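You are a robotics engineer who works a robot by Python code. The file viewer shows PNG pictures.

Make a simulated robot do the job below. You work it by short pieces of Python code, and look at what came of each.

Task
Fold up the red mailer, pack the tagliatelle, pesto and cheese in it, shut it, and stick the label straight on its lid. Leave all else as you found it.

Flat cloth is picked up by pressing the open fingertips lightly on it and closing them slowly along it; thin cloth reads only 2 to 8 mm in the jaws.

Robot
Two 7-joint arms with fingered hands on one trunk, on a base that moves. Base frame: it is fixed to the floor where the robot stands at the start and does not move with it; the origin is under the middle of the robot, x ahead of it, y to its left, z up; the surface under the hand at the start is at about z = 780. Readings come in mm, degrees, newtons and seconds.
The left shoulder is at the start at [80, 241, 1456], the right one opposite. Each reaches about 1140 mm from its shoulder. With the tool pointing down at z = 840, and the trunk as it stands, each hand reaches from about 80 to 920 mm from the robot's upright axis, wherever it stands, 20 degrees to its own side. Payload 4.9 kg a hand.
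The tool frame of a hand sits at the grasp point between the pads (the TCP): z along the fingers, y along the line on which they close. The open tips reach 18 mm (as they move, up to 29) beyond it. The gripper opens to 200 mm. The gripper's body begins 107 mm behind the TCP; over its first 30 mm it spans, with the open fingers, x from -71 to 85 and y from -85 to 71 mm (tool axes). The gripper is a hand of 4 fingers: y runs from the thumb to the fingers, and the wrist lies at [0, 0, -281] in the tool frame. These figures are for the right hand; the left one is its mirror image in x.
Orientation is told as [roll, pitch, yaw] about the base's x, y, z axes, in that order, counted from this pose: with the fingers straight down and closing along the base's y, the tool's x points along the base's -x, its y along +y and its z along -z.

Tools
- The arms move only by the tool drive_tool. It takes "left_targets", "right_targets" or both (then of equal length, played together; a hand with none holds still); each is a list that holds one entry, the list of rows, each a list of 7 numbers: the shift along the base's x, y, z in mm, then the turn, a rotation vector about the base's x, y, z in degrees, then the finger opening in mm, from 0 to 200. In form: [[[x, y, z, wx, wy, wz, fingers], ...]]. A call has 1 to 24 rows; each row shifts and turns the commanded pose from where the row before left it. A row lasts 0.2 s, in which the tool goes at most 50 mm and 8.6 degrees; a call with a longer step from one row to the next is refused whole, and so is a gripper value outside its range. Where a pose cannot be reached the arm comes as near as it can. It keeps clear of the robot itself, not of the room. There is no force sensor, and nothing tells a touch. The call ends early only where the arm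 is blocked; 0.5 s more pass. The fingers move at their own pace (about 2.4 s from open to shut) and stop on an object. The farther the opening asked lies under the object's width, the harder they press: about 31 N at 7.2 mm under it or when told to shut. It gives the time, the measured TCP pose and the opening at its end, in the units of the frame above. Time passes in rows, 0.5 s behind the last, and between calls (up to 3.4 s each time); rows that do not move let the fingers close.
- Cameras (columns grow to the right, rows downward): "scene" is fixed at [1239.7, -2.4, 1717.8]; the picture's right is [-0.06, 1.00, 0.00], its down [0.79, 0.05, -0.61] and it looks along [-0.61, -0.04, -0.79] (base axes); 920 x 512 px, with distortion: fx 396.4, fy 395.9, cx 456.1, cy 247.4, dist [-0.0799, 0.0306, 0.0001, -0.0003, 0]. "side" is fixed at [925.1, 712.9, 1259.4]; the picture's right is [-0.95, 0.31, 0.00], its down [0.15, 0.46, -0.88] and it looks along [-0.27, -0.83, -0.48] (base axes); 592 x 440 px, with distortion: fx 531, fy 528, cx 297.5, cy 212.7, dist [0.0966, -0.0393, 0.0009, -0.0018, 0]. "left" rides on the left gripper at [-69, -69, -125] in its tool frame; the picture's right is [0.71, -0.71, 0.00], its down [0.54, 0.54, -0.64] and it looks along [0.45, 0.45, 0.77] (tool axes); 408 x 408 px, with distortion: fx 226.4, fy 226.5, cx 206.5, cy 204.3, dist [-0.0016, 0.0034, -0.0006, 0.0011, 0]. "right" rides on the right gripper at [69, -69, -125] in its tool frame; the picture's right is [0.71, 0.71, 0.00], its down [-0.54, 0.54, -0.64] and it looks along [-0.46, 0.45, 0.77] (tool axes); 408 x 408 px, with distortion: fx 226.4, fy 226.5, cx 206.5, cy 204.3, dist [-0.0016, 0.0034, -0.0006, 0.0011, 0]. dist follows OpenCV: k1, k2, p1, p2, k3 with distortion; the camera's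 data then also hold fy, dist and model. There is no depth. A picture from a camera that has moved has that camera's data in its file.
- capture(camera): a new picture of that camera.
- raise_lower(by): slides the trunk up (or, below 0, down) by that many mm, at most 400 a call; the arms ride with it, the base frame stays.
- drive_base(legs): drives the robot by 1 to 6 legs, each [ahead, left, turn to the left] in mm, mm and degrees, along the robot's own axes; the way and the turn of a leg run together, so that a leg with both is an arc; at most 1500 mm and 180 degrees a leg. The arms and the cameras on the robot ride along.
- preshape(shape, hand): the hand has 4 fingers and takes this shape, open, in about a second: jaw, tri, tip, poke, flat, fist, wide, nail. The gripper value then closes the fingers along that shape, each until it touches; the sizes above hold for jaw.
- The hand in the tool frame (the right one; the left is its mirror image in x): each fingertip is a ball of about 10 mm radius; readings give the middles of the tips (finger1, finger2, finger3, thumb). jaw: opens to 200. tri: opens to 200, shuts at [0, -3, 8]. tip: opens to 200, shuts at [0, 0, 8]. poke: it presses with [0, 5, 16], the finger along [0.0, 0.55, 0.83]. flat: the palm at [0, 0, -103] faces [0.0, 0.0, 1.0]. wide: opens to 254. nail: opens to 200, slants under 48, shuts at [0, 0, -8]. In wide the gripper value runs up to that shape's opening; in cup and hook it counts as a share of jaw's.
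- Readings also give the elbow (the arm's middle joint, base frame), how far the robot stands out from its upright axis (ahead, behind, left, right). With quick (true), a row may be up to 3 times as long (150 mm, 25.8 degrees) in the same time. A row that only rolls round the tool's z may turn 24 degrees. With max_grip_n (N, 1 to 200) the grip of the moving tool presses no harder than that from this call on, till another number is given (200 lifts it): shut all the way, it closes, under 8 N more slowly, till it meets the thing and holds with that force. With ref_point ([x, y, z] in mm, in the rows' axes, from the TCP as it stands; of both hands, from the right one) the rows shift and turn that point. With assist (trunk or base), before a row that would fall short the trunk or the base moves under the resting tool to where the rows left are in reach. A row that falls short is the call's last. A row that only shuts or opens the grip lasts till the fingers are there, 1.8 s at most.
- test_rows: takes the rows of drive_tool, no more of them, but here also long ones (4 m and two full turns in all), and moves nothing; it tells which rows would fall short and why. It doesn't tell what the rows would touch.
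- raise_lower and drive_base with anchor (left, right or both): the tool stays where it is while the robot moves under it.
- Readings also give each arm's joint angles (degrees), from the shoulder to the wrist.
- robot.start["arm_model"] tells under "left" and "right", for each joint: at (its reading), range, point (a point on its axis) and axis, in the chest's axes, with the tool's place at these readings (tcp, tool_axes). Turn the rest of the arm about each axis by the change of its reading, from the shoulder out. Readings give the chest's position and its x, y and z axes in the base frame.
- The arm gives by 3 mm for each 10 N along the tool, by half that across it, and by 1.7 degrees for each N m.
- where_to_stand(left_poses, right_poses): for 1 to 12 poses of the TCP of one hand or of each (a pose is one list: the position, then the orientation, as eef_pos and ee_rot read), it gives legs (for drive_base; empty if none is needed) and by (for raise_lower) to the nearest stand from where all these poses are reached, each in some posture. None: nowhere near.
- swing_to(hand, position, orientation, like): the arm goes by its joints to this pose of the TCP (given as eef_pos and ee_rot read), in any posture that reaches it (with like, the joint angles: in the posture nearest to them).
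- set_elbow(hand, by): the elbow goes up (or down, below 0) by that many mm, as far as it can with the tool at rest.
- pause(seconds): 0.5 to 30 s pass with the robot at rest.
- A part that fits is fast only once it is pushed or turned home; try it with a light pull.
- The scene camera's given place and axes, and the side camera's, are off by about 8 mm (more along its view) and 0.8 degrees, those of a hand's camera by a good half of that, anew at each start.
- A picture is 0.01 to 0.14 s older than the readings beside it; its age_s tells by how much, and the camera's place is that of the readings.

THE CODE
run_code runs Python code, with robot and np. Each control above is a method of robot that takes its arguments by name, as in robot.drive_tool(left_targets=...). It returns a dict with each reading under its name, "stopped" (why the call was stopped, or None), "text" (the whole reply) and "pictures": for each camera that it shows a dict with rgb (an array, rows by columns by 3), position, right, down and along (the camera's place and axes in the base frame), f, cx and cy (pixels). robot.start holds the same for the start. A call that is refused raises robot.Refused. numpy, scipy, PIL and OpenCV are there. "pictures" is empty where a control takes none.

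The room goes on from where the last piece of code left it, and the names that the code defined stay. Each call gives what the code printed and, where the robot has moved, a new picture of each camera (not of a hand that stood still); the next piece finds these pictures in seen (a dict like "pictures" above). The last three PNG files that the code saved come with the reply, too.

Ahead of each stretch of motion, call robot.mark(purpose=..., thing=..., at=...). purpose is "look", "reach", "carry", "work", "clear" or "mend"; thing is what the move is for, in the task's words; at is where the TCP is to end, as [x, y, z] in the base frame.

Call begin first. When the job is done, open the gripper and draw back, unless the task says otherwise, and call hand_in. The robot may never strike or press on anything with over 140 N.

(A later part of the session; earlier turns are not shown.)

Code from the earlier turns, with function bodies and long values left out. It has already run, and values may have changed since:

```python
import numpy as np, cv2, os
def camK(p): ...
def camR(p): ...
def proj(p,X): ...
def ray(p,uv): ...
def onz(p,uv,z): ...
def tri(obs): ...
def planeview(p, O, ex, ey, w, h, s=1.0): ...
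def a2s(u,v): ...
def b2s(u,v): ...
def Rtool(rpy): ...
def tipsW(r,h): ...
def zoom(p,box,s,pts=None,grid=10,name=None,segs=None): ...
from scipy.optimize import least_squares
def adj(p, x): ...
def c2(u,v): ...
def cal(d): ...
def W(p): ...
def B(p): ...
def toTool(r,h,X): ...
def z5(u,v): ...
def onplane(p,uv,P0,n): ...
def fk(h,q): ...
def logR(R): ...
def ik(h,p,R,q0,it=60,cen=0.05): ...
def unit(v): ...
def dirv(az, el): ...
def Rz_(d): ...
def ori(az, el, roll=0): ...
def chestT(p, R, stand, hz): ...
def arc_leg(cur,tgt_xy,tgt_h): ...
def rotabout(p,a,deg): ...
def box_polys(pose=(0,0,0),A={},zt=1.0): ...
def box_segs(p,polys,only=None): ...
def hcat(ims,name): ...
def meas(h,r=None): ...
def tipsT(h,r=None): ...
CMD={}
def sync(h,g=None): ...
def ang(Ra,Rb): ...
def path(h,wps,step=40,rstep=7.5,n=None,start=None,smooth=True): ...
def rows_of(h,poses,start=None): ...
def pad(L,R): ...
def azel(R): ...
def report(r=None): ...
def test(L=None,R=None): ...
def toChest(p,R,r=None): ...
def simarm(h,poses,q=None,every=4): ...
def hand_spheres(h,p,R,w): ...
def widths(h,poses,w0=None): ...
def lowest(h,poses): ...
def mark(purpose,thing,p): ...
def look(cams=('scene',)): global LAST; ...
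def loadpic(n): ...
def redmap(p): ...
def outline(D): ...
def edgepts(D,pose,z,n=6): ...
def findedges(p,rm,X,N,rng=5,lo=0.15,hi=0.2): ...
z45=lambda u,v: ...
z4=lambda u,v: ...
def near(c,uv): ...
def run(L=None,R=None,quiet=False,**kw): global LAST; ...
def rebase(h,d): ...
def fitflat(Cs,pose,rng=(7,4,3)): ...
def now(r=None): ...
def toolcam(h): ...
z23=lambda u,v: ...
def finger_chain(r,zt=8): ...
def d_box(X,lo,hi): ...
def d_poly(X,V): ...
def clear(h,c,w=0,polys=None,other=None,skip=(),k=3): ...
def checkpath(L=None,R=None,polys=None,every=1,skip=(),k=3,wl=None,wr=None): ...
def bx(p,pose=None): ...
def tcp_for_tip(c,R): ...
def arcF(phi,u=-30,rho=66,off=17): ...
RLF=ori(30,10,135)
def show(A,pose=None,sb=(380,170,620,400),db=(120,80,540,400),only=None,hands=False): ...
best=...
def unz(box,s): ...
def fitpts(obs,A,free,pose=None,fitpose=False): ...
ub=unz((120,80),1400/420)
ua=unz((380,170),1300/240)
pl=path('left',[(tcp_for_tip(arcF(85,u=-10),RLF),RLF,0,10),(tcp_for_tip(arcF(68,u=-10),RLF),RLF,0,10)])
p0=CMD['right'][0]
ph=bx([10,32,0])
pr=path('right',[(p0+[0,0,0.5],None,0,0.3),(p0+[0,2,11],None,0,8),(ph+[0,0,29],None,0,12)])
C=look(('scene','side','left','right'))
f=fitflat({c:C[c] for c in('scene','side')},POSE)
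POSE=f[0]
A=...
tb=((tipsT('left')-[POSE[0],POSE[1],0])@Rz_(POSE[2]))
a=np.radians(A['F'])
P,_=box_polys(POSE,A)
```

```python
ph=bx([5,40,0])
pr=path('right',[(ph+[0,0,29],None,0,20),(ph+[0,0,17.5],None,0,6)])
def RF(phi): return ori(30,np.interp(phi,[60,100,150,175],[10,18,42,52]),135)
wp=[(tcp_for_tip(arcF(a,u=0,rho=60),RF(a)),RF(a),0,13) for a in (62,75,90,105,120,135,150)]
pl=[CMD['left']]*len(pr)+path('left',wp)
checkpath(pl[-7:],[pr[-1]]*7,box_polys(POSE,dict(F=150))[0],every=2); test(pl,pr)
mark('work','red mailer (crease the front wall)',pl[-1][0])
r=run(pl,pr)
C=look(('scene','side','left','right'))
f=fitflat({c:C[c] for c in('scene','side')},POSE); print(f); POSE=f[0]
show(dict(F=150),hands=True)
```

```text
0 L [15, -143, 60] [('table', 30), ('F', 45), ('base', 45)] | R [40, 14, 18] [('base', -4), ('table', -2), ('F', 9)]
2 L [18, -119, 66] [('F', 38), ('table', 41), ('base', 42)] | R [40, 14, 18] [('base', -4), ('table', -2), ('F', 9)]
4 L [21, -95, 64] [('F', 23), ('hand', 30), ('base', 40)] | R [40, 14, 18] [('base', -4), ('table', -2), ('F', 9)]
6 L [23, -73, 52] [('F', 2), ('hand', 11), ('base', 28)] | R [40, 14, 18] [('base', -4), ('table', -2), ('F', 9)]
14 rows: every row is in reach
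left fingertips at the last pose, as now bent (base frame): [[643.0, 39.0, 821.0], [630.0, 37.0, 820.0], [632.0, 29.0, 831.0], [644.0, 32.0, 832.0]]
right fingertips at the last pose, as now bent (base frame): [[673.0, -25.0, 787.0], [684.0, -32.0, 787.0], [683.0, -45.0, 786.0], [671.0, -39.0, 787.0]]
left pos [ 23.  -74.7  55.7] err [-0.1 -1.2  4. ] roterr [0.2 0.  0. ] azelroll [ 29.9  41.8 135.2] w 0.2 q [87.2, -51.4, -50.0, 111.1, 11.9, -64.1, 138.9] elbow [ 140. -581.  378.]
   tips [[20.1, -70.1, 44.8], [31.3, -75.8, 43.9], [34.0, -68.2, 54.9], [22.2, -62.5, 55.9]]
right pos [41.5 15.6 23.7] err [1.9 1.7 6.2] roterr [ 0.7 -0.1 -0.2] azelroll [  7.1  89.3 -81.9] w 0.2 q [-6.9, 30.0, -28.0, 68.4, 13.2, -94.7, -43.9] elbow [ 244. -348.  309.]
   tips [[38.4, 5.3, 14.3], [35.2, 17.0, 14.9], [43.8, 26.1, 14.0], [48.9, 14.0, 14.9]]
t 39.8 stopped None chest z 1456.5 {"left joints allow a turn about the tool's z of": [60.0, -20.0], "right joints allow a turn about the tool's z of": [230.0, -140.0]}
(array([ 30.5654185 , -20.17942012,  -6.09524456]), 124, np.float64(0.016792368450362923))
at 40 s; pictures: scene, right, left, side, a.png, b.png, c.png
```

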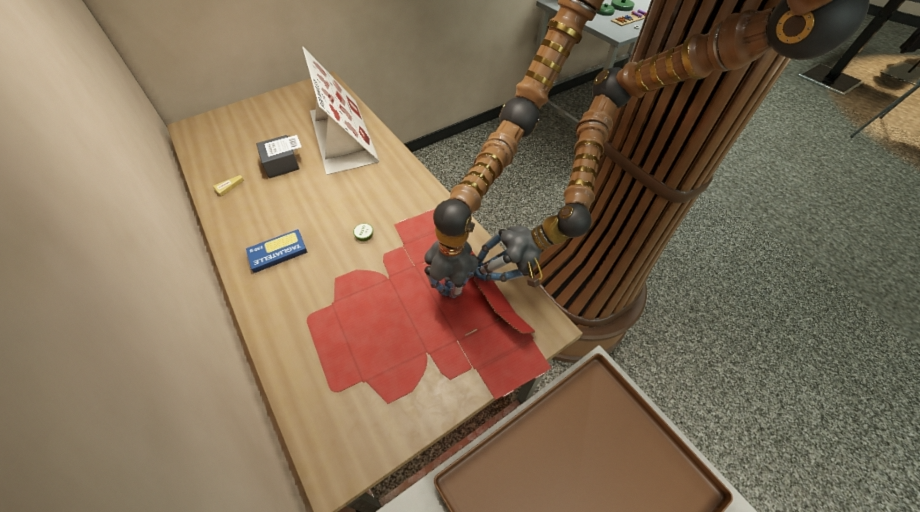

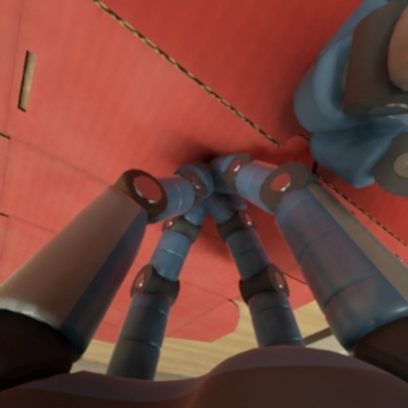

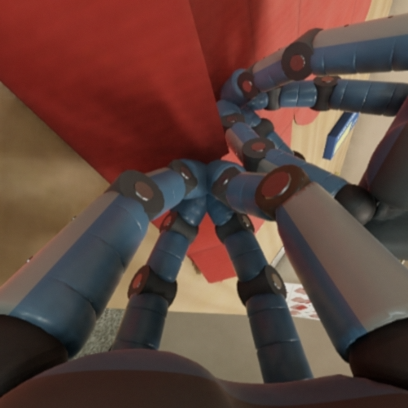

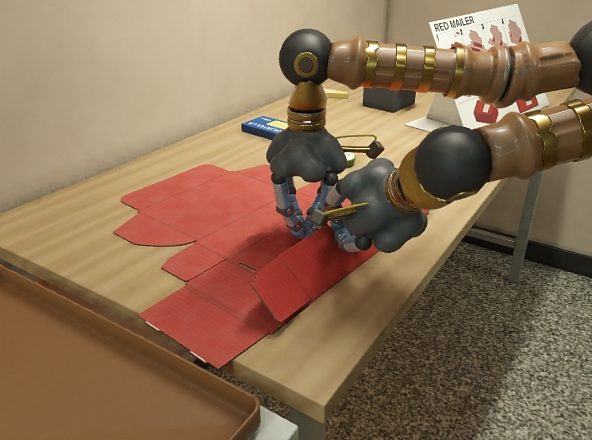

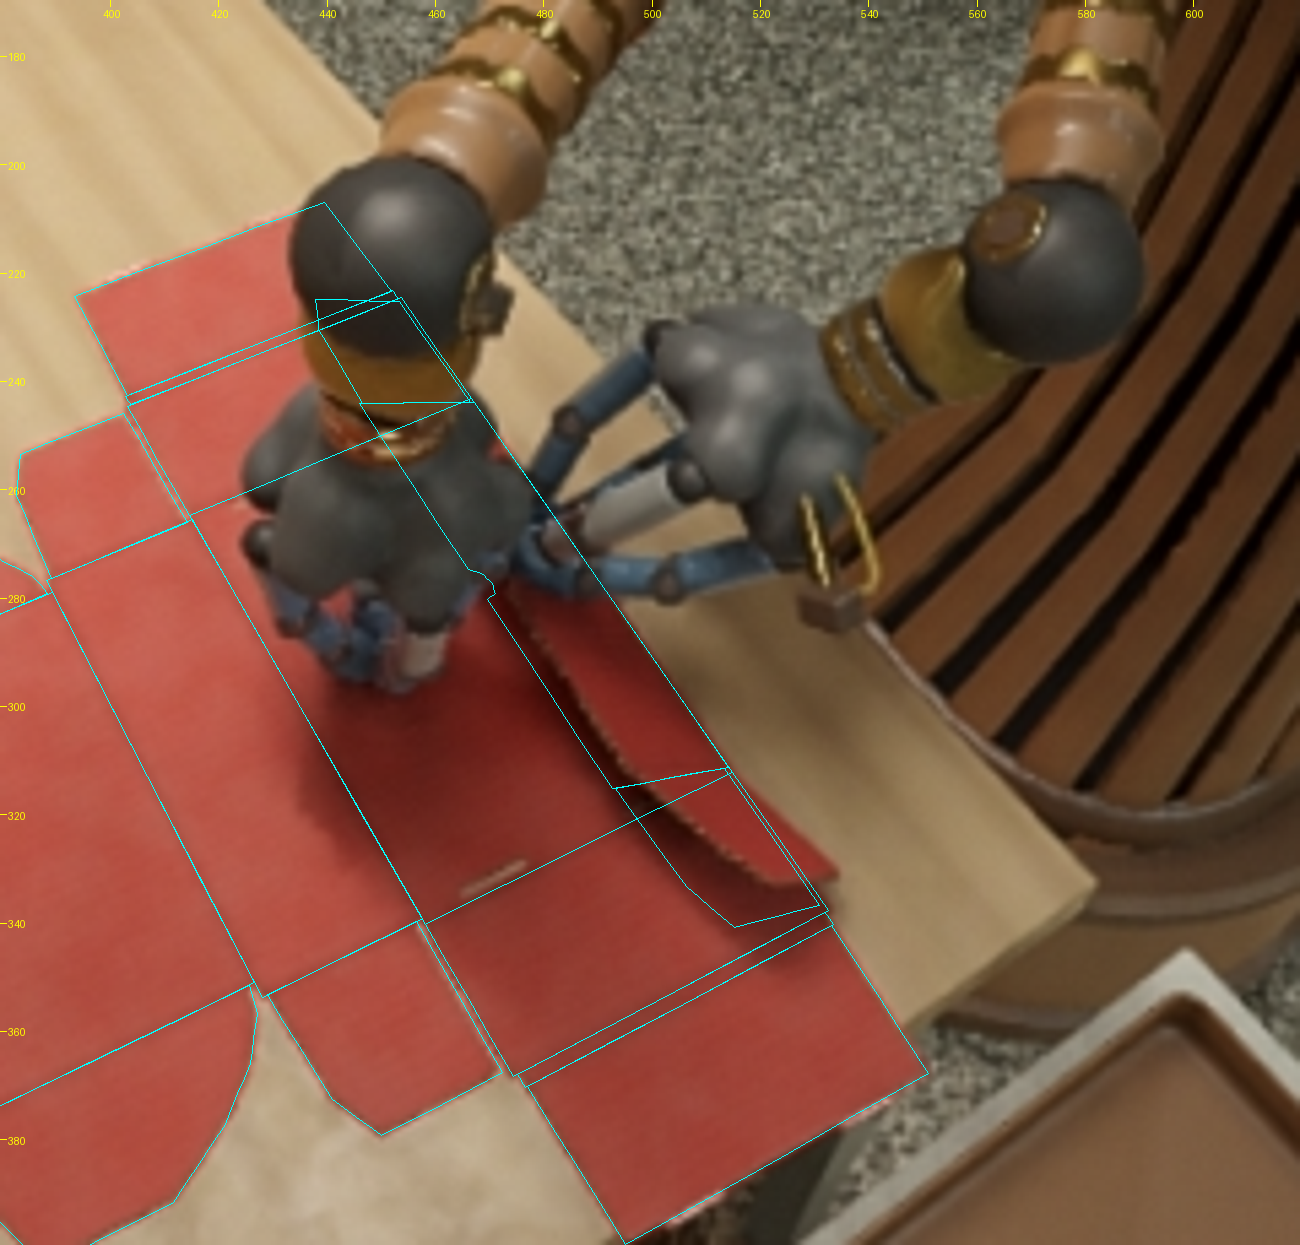

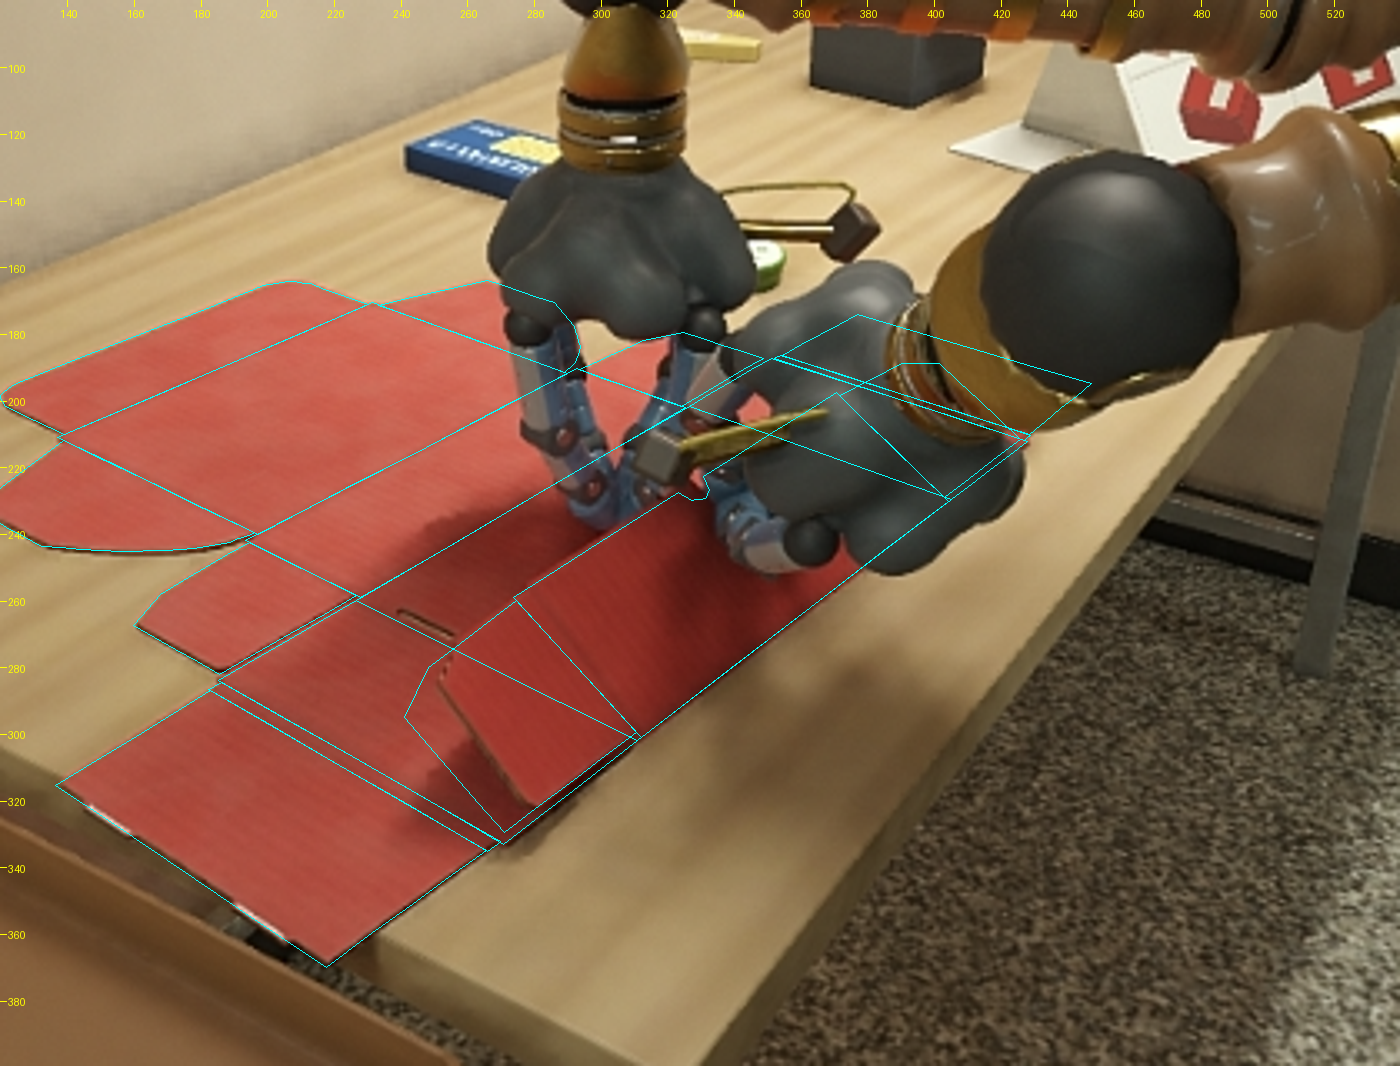

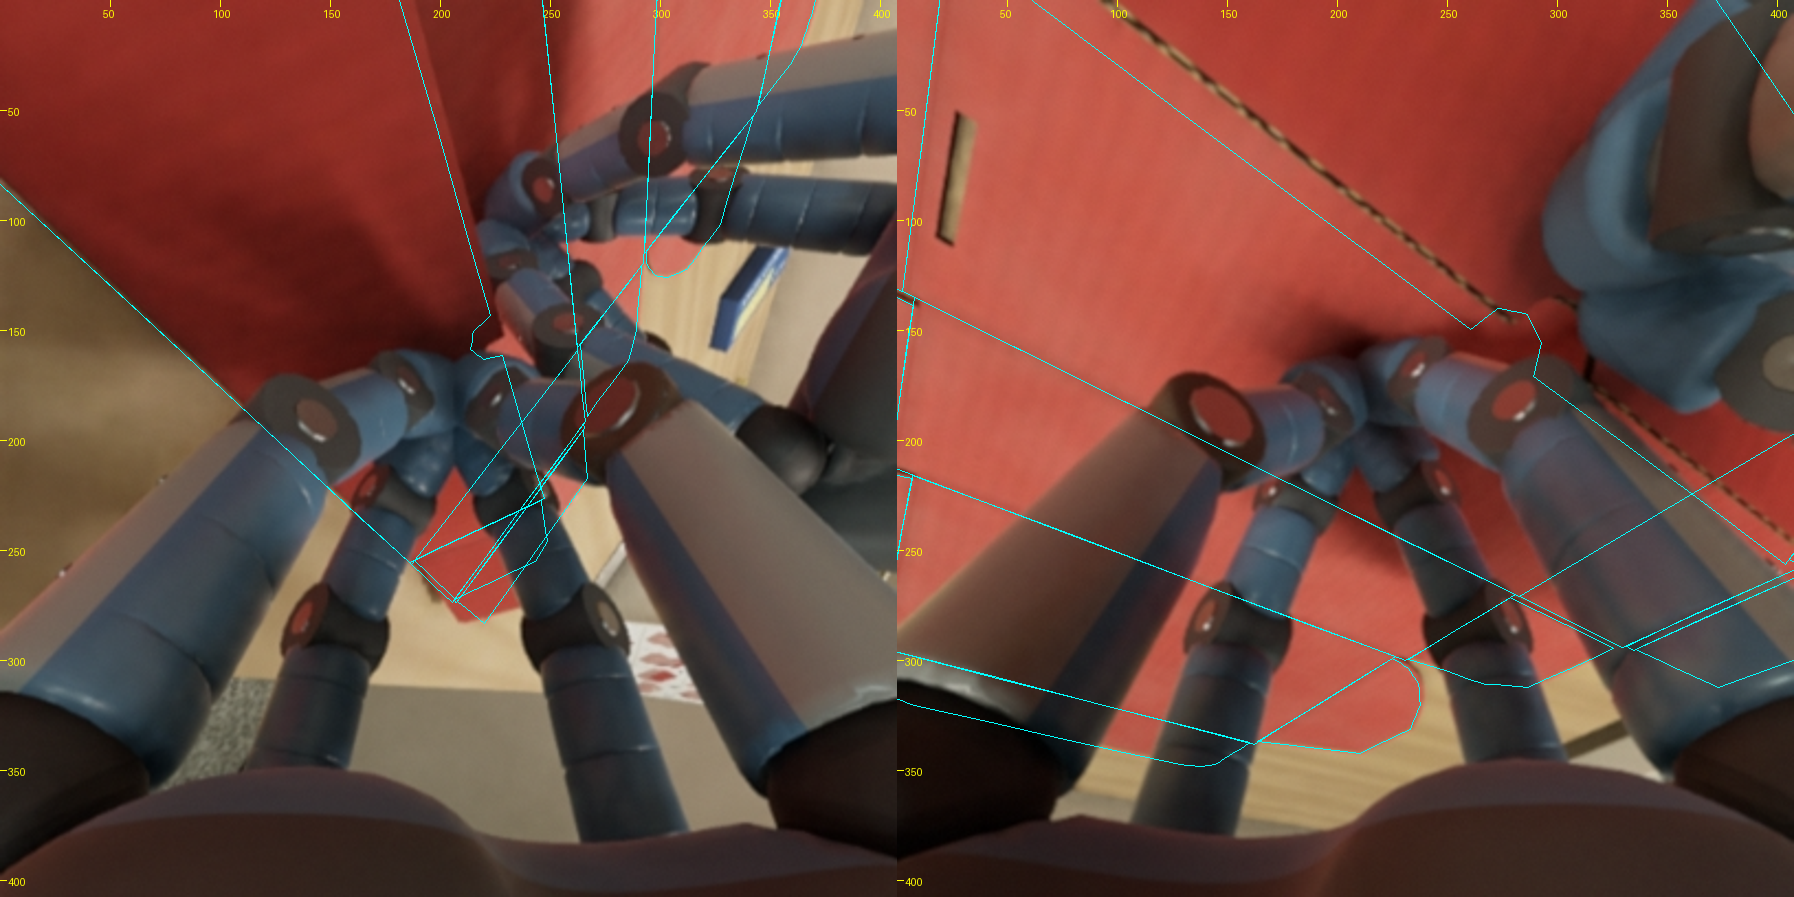

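```python
A,_=fitpts([('scene','eFL',(-212,-89.5),ua(838,874)),('scene','eFL',(-212,-151),ua(768,884)),('scene','F',(-129,-169),ua(618,768)),('side','eFL',(-212,-151),ub(440,684)),('side','eFL',(-212,-89.5),ub(528,800)),('side','F',(-129,-169),ub(522,588))],dict(F=143,eFL=-12),['F','eFL'])
rebase('right',[1,0,-1.5])
wp=[(tcp_for_tip(arcF(a,u=0,rho=60),RF(a)),RF(a),0,13) for a in (135,120,105,90,75,62)]
pl=path('left',wp)
mark('work','red mailer (let the front wall spring back)',pl[-1][0])
r=run(pl)
C=look(('scene','side','left','right'))
f=fitflat({c:C[c] for c in('scene','side')},POSE); print(f); POSE=f[0]
show(dict(F=80),hands=True)
```

```text
{'F': 143.9, 'eFL': -15.0} [] [ 1.3 -0.3  0.1  0.2  0.8  1.7 -1.4 -0.4  1.3  2.2 -0.3 -0.3]
left pos [  14.9 -153.4   49. ] err [2.5 2.9 1.4] roterr [ 0.1 -0.3  0.1] azelroll [ 29.9  10.2 134.8] w 0.2 q [75.5, -46.2, -26.7, 100.8, 67.7, -70.2, 106.5] elbow [  95. -652.  338.]
   tips [[13.7, -143.8, 42.1], [25.7, -149.5, 40.9], [25.2, -147.9, 54.1], [13.2, -142.6, 54.5]]
right pos [41.5 15.8 23.6] err [0.8 1.8 7.6] roterr [ 0.6 -0.1 -0.2] azelroll [  5.7  89.4 -80.5] w 0.2 q [-6.9, 30.0, -28.0, 68.6, 13.2, -94.9, -43.9] elbow [ 242. -349.  308.]
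   tips [[38.4, 5.4, 14.2], [35.2, 17.2, 14.8], [43.8, 26.2, 13.9], [48.9, 14.2, 14.8]]
t 41.9 stopped None chest z 1454.9 {"left joints allow a turn about the tool's z of": [0.0, -80.0]}
(array([ 30.62272301, -20.13393215,  -6.08006874]), 143, np.float64(0.03253213504534016))
at 42 s; pictures: scene, left, side, a.png, b.png, c.png
```

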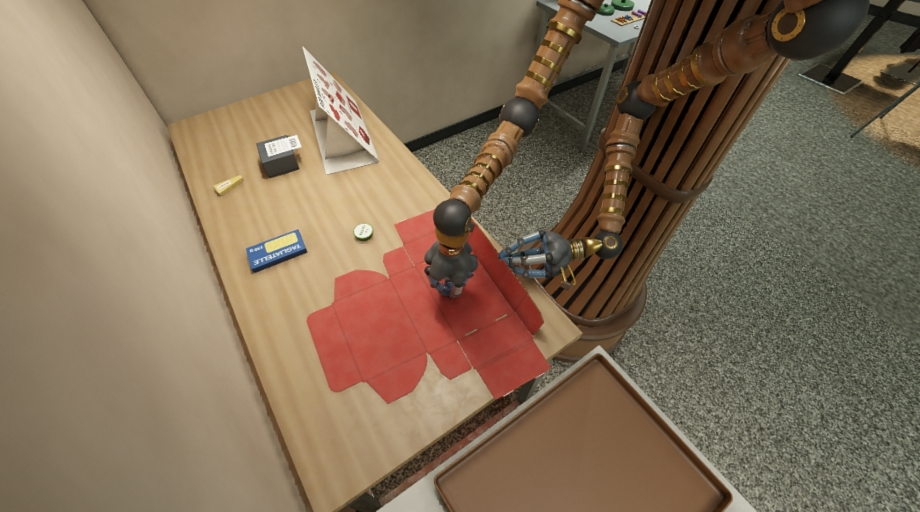

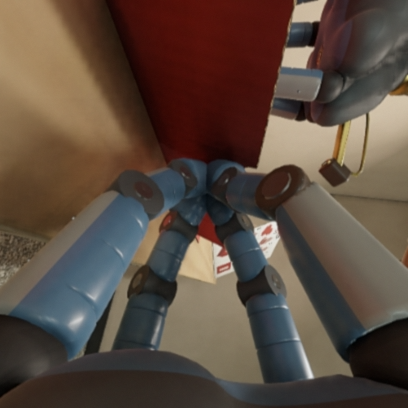

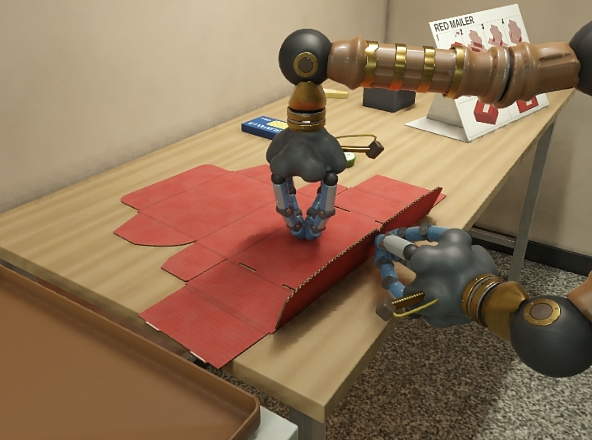

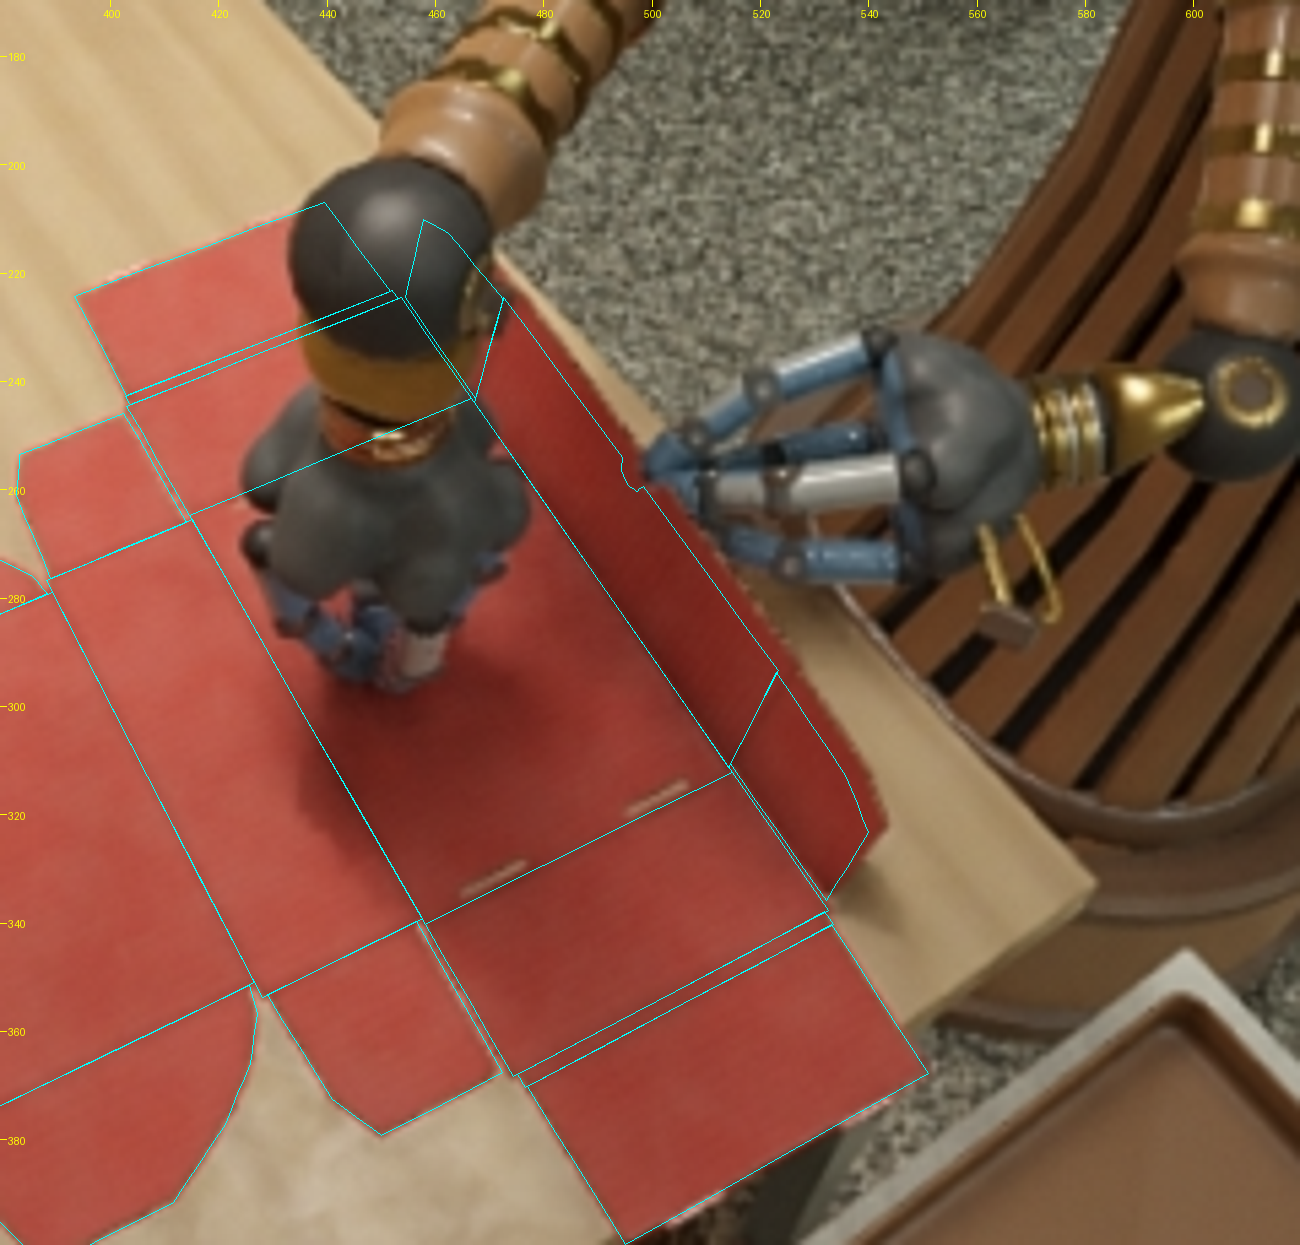

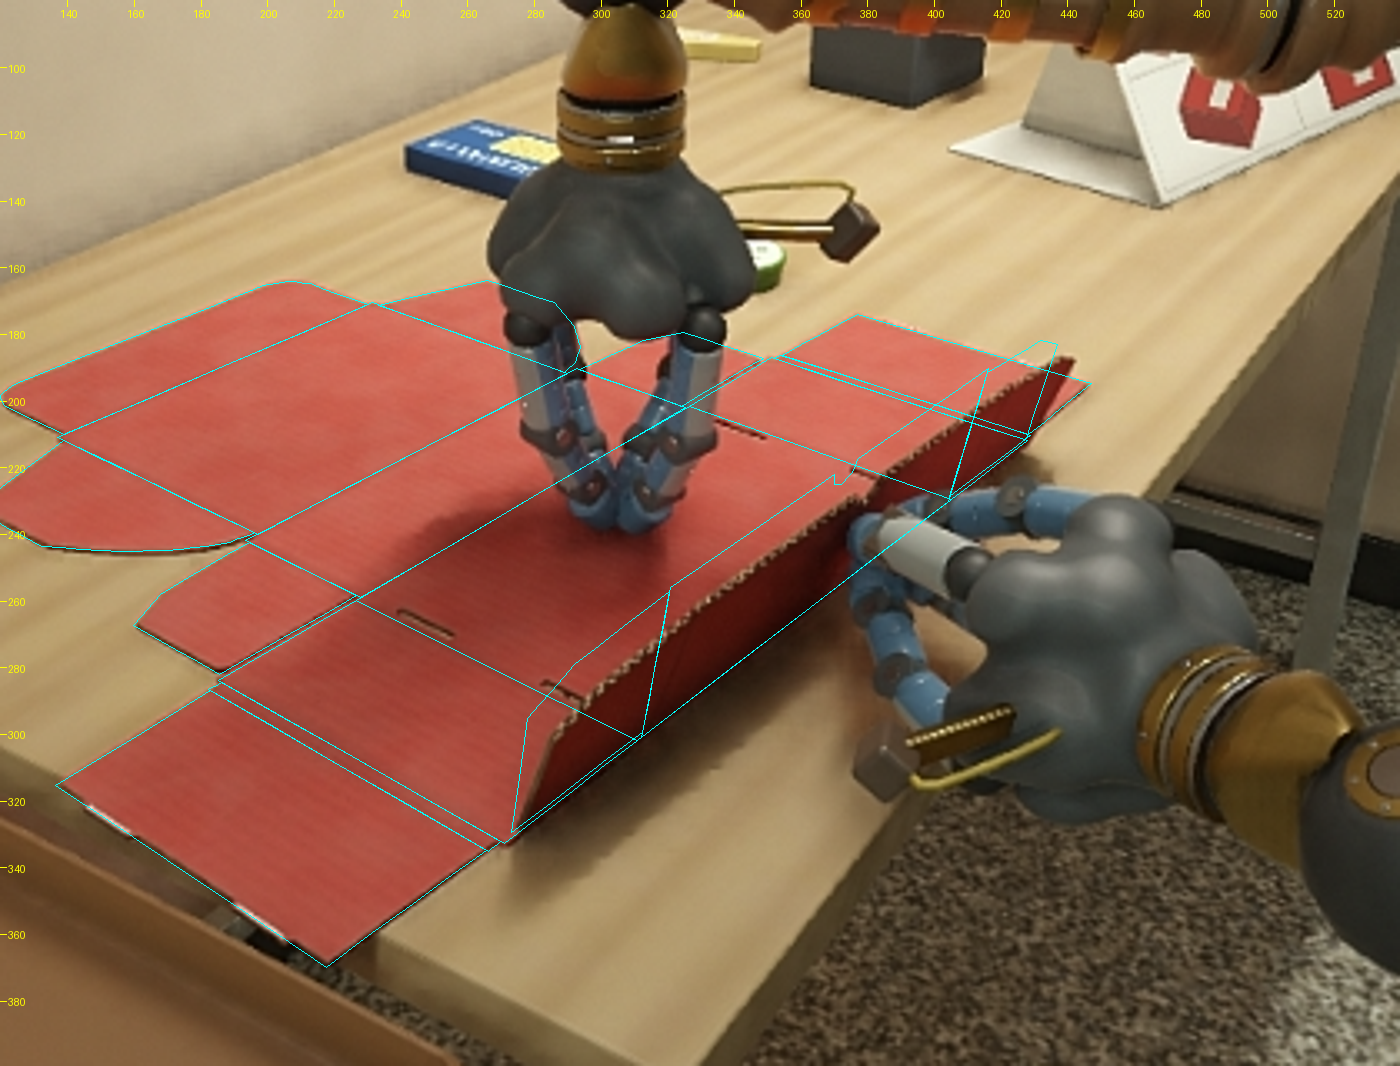

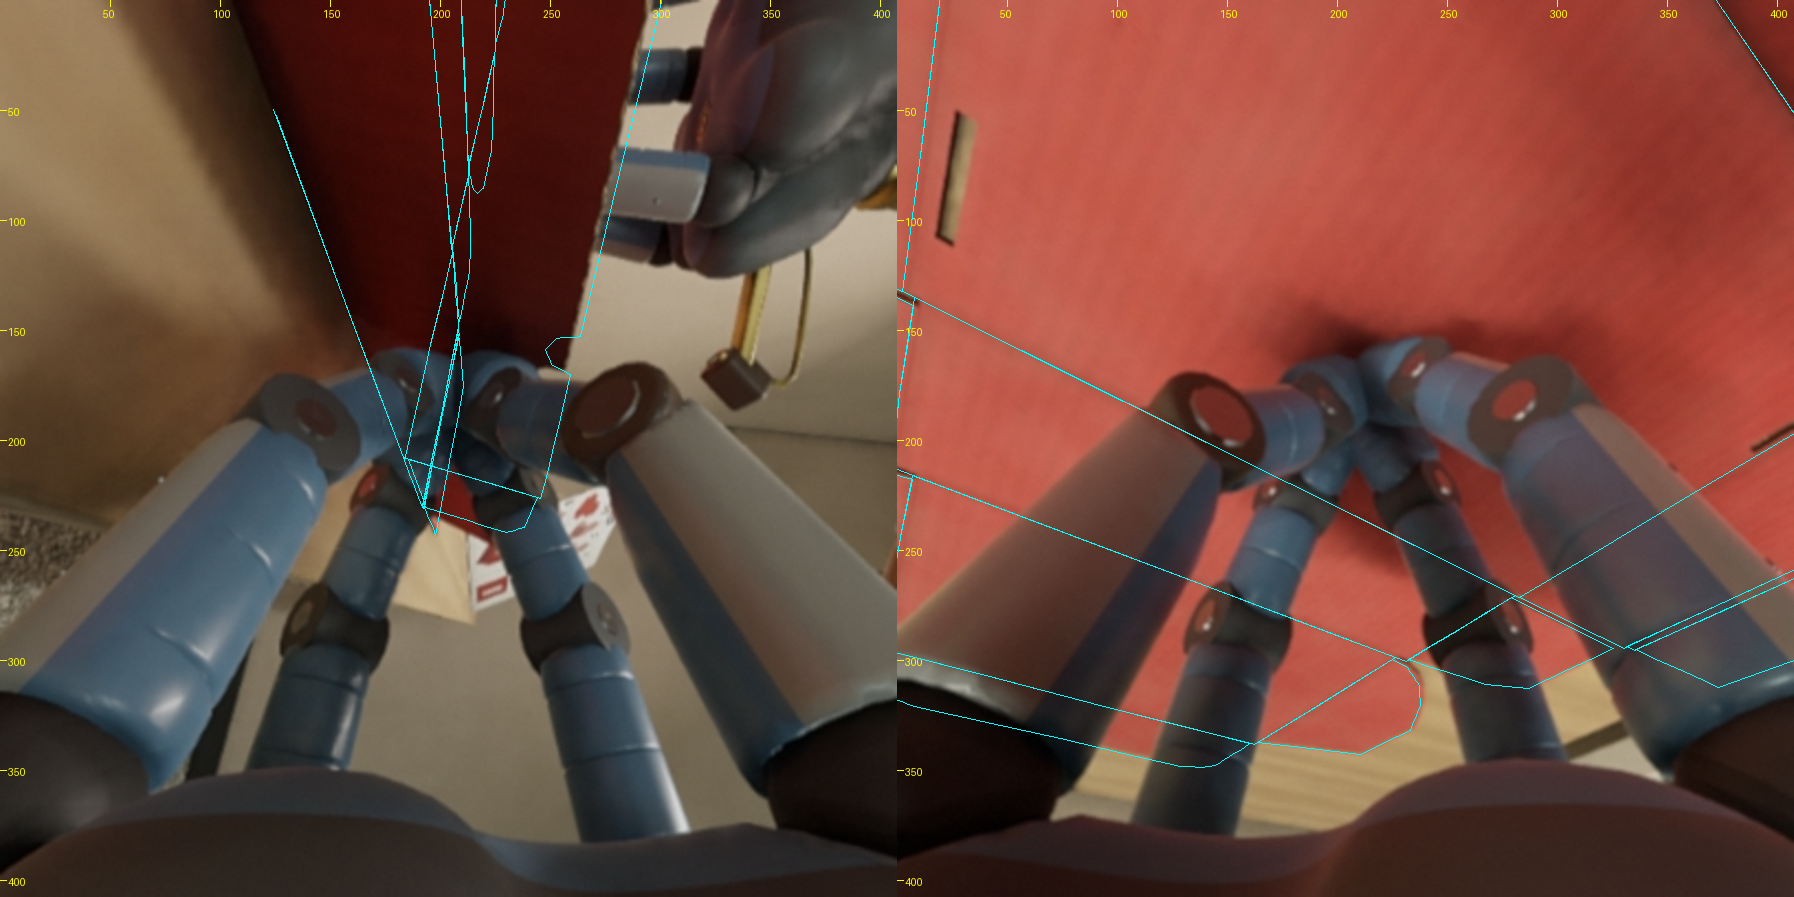

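```python
A,_=fitpts([('scene','eFL',(-212,-151),ua(889,826)),('scene','eFL',(-187,-163),ua(868,772)),('scene','F',(-129,-169),ua(800,668)),('side','eFR',(212,-151),ub(1073,359)),('side','eFL',(-212,-151),ub(552,735))],dict(F=70),['F'])
def tipoff(h,k,A):
    _,Ts=box_polys(POSE,A); X=np.c_[tipsT(h),np.ones(4)]@np.linalg.inv(Ts[k]).T; return X[:,:3].round(1)
print(tipoff('left','F',A))
P,_=box_polys(POSE,A)
zoom(C['side'],(330,190,450,280),11,proj(C['side'],W(tipsT('left'))),segs=box_segs(C['side'],P,['F']),name='a.png',grid=20)
```

```text
{'F': 70.1} [] [-0.4 -0.1 -0.1 -0.9  0.3 -1.   0.7 -1.3 -0.7  0.4]
[[  -3.7 -137.9  -22.4]
 [   8.8 -138.2  -27. ]
 [   8.1 -150.1  -21.1]
 [  -4.3 -149.1  -17.2]]
at 42 s; pictures: a.png
```

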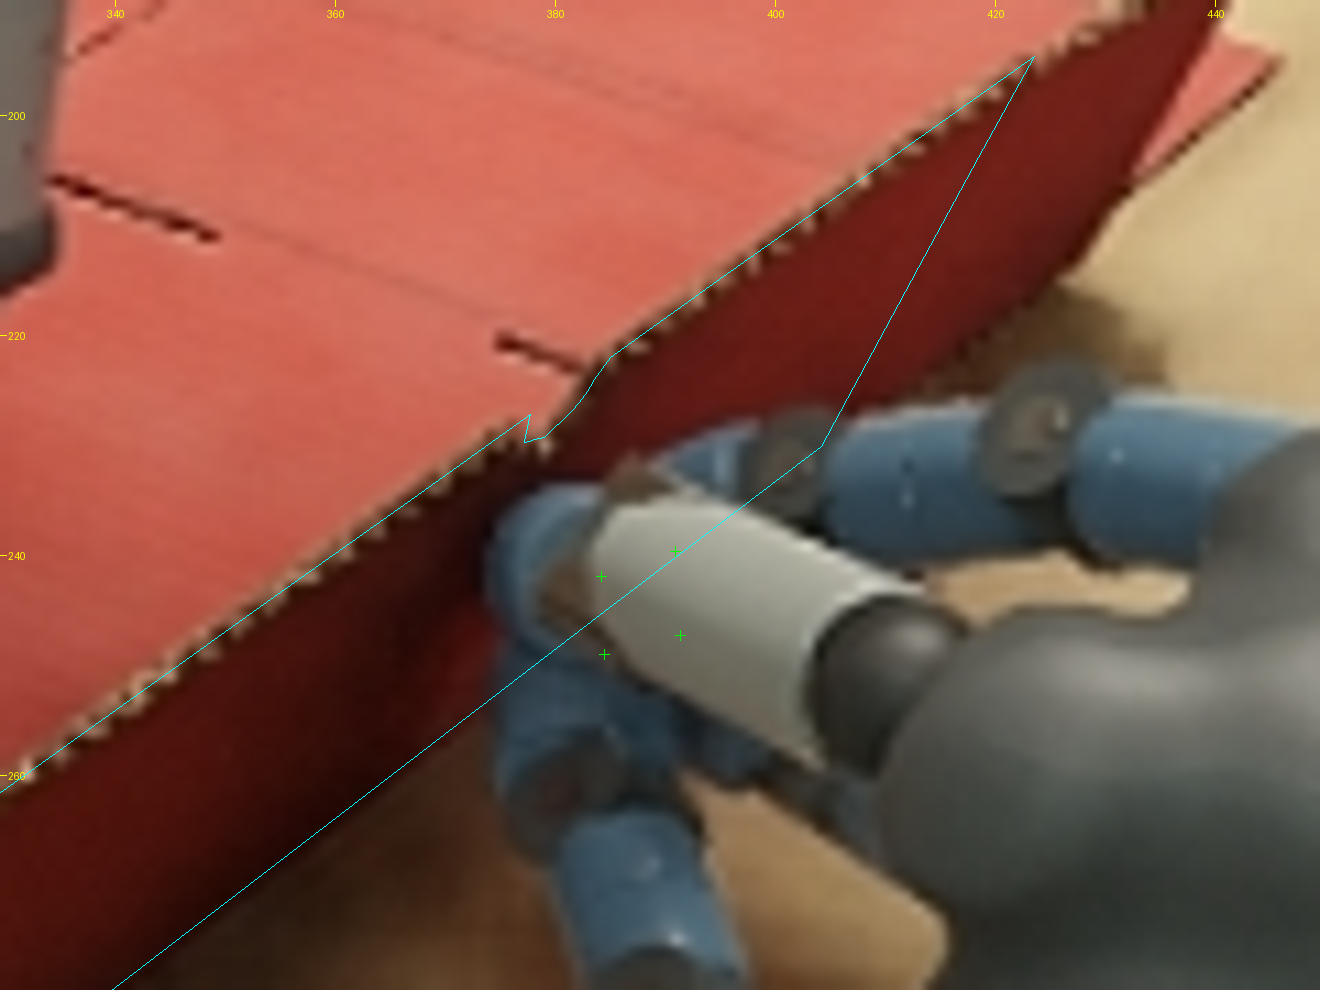

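```python
rebase('left',[1.5,1,1])
pl=path('left',[(tcp_for_tip(arcF(48,u=-20,rho=66),RLF),RLF,0,14),(tcp_for_tip(bx([-70,-190,45]),RLF),RLF,0,25)])
mark('clear','red mailer (front wall)',pl[-1][0])
r=run(pl)
C=look(('scene','side','left','right'))
show(dict(F=60),hands=False)
```

```text
left pos [ -67.  -207.4   42.7] err [-3.5  1.9 -3.9] roterr [-0.5 -0.   0.1] azelroll [ 29.9  10.4 134.8] w 0.2 q [75.0, -43.2, -16.6, 103.6, 70.5, -80.6, 108.4] elbow [  75. -655.  321.]
   tips [[-68.2, -197.9, 35.8], [-56.3, -203.6, 34.6], [-56.7, -201.9, 47.8], [-68.7, -196.6, 48.2]]
right pos [41.5 15.8 23.6] err [0.8 1.8 7.6] roterr [ 0.6 -0.2 -0.2] azelroll [ 15.2  89.4 -90. ] w 0.2 q [-6.8, 30.0, -28.0, 68.7, 13.2, -95.0, -43.9] elbow [ 242. -349.  308.]
   tips [[38.4, 5.4, 14.2], [35.2, 17.2, 14.8], [43.8, 26.2, 13.9], [48.9, 14.2, 14.8]]
t 43.3 stopped None chest z 1454.4 {"left joints allow a turn about the tool's z of": [0.0, -70.0]}
at 43 s; pictures: scene, left, side, a.png, b.png
```

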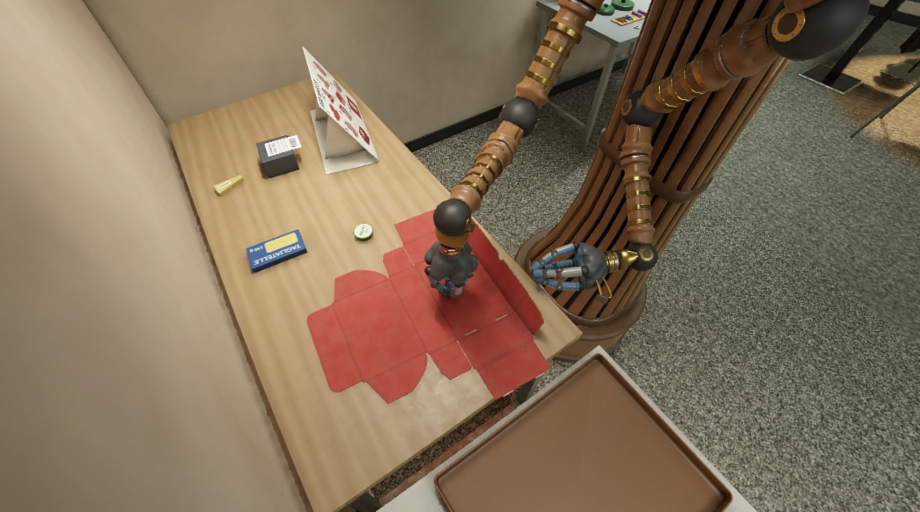

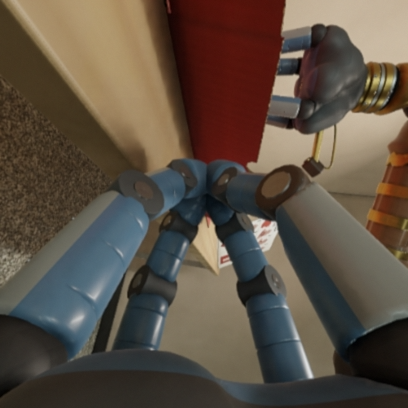

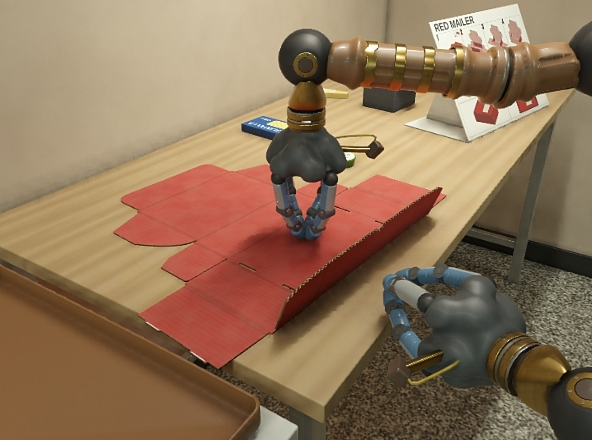

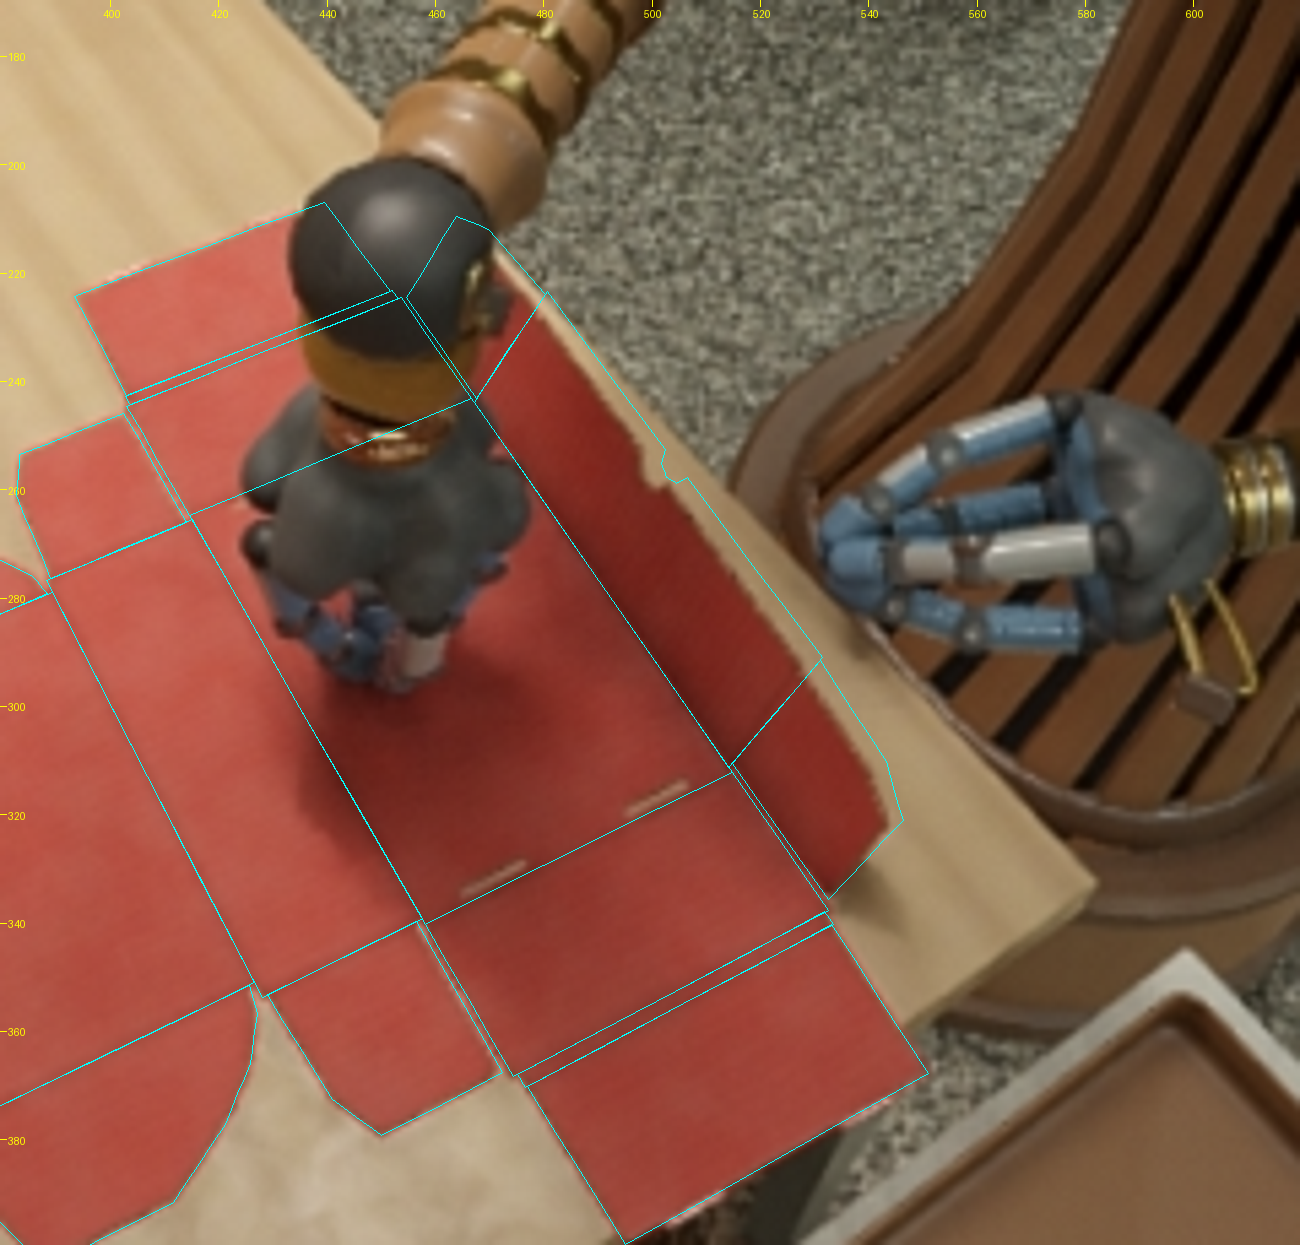

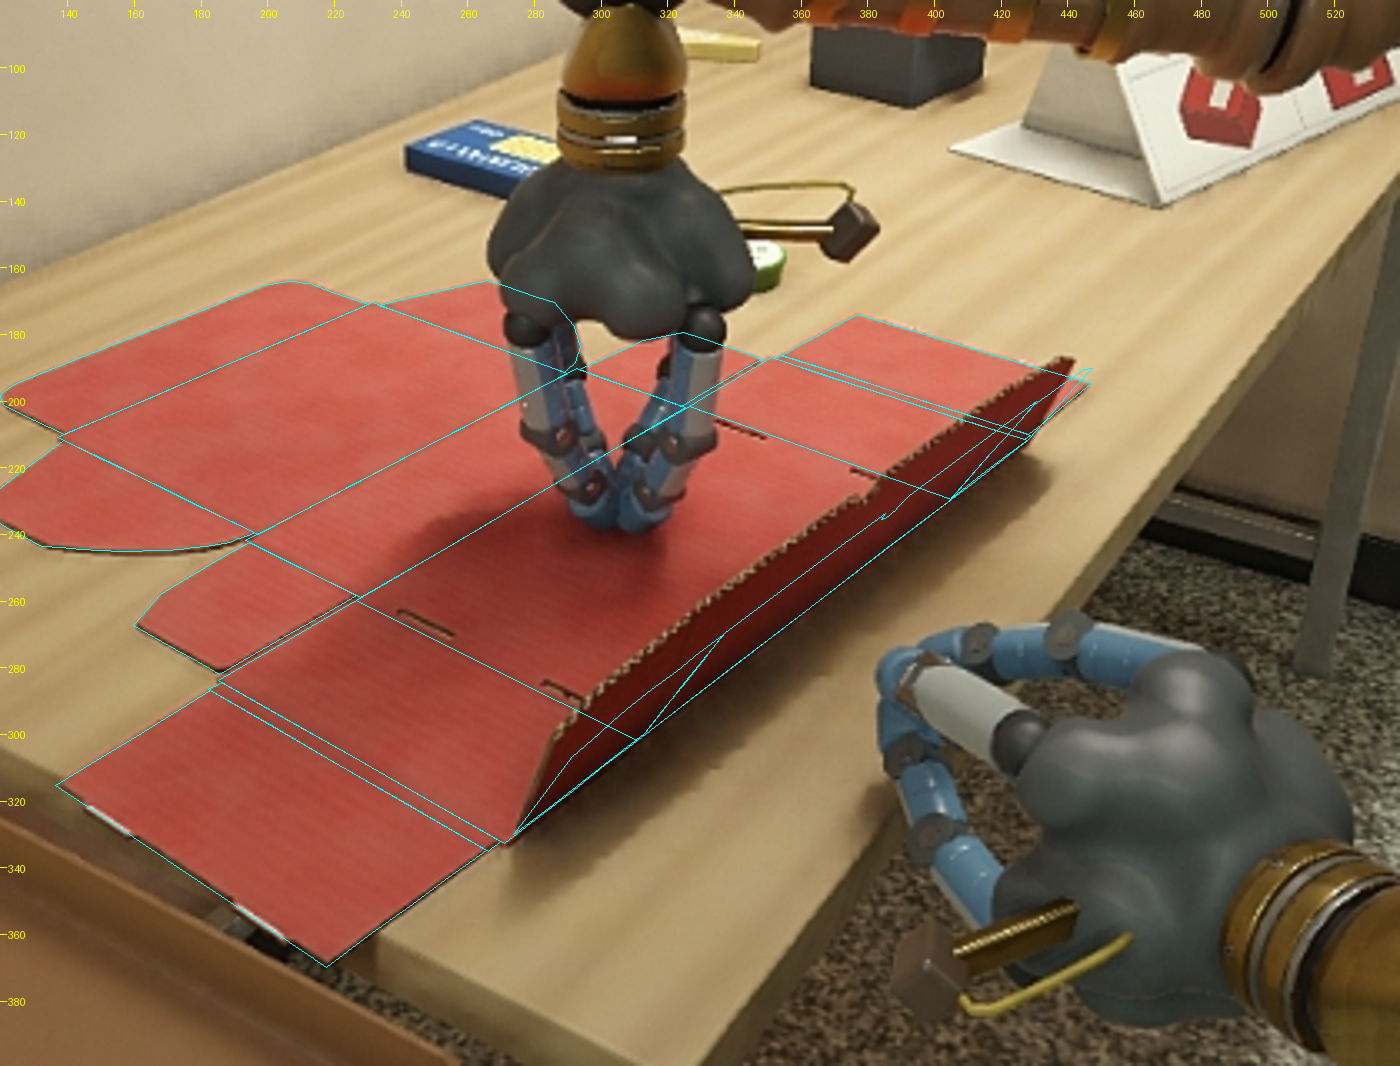

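```python
rebase('left',[-1.5,0,-1.5])
def RF(phi): return ori(np.interp(phi,[70,160],[30,45]),np.interp(phi,[60,100,150,170],[10,18,38,46]),135)
wp=[(tcp_for_tip(arcF(66,u=-25,rho=60),RF(66)),RF(66),0,22)]+[(tcp_for_tip(arcF(a,u=-25,rho=58,off=18),RF(a)),RF(a),0,13) for a in (80,95,110,125,140,155,170)]
pl=path('left',wp)
checkpath(pl[-3:],None,box_polys(POSE,dict(F=166))[0]); test(pl)
mark('work','red mailer (crease the front wall)',pl[-1][0])
r=run(pl)
C=look(('scene','side','left','right'))
f=fitflat({c:C[c] for c in('scene','side')},POSE); print(f); POSE=f[0]
show(dict(F=165,eFL=-28,eFR=-28),hands=True); print(tipoff('left','F',dict(F=165)))
```

```text
0 L [-4, -70, 53] [('F', 19), ('hand', 21), ('base', 30)] | R [41, 14, 16] [('base', -6), ('table', -4), ('F', 6)]
1 L [-3, -61, 45] [('F', 9), ('hand', 17), ('base', 22)] | R [41, 14, 16] [('base', -6), ('table', -4), ('F', 6)]
2 L [-2, -54, 35] [('F', -2), ('base', 12), ('table', 14)] | R [41, 14, 16] [('base', -6), ('table', -4), ('F', 6)]
13 rows: every row is in reach
left fingertips at the last pose, as now bent (base frame): [[673.0, 39.0, 806.0], [661.0, 41.0, 804.0], [660.0, 32.0, 814.0], [673.0, 31.0, 815.0]]
left pos [ -4.1 -57.2  48.1] err [-2.  -3.5 12.8] roterr [ 0.8 -0.2  0.1] azelroll [ 44.4  45.3 135.6] w 0.2 q [86.0, -32.0, -61.3, 106.4, 15.5, -76.8, 148.0] elbow [  26. -575.  286.]
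   tips [[-6.1, -52.5, 38.6], [3.2, -60.1, 35.8], [8.4, -52.9, 45.7], [-1.0, -45.1, 47.1]]
right pos [40.5 14.7 24.4] err [-0.2  0.7  8.4] roterr [ 0.8 -0.2 -0.1] azelroll [ 15.1  89.2 -90. ] w 0.2 q [-6.9, 30.2, -28.0, 68.0, 13.2, -94.5, -44.0] elbow [ 244. -350.  307.]
   tips [[37.5, 4.3, 14.9], [34.2, 16.1, 15.6], [42.8, 25.2, 14.7], [47.9, 13.1, 15.6]]
t 46.3 stopped None chest z 1455.9 {"left joints allow a turn about the tool's z of": [350.0, -50.0]}
(array([31.45544195, -8.28248045, -8.18375788]), 127, np.float64(0.2227458522347023))
[[ -30.9 -131.3  -26.8]
 [ -20.6 -124.6  -25.7]
 [ -16.5 -134.8  -33.2]
 [ -26.9 -141.4  -32.9]]
at 46 s; pictures: scene, left, side, a.png, b.png, c.png
```

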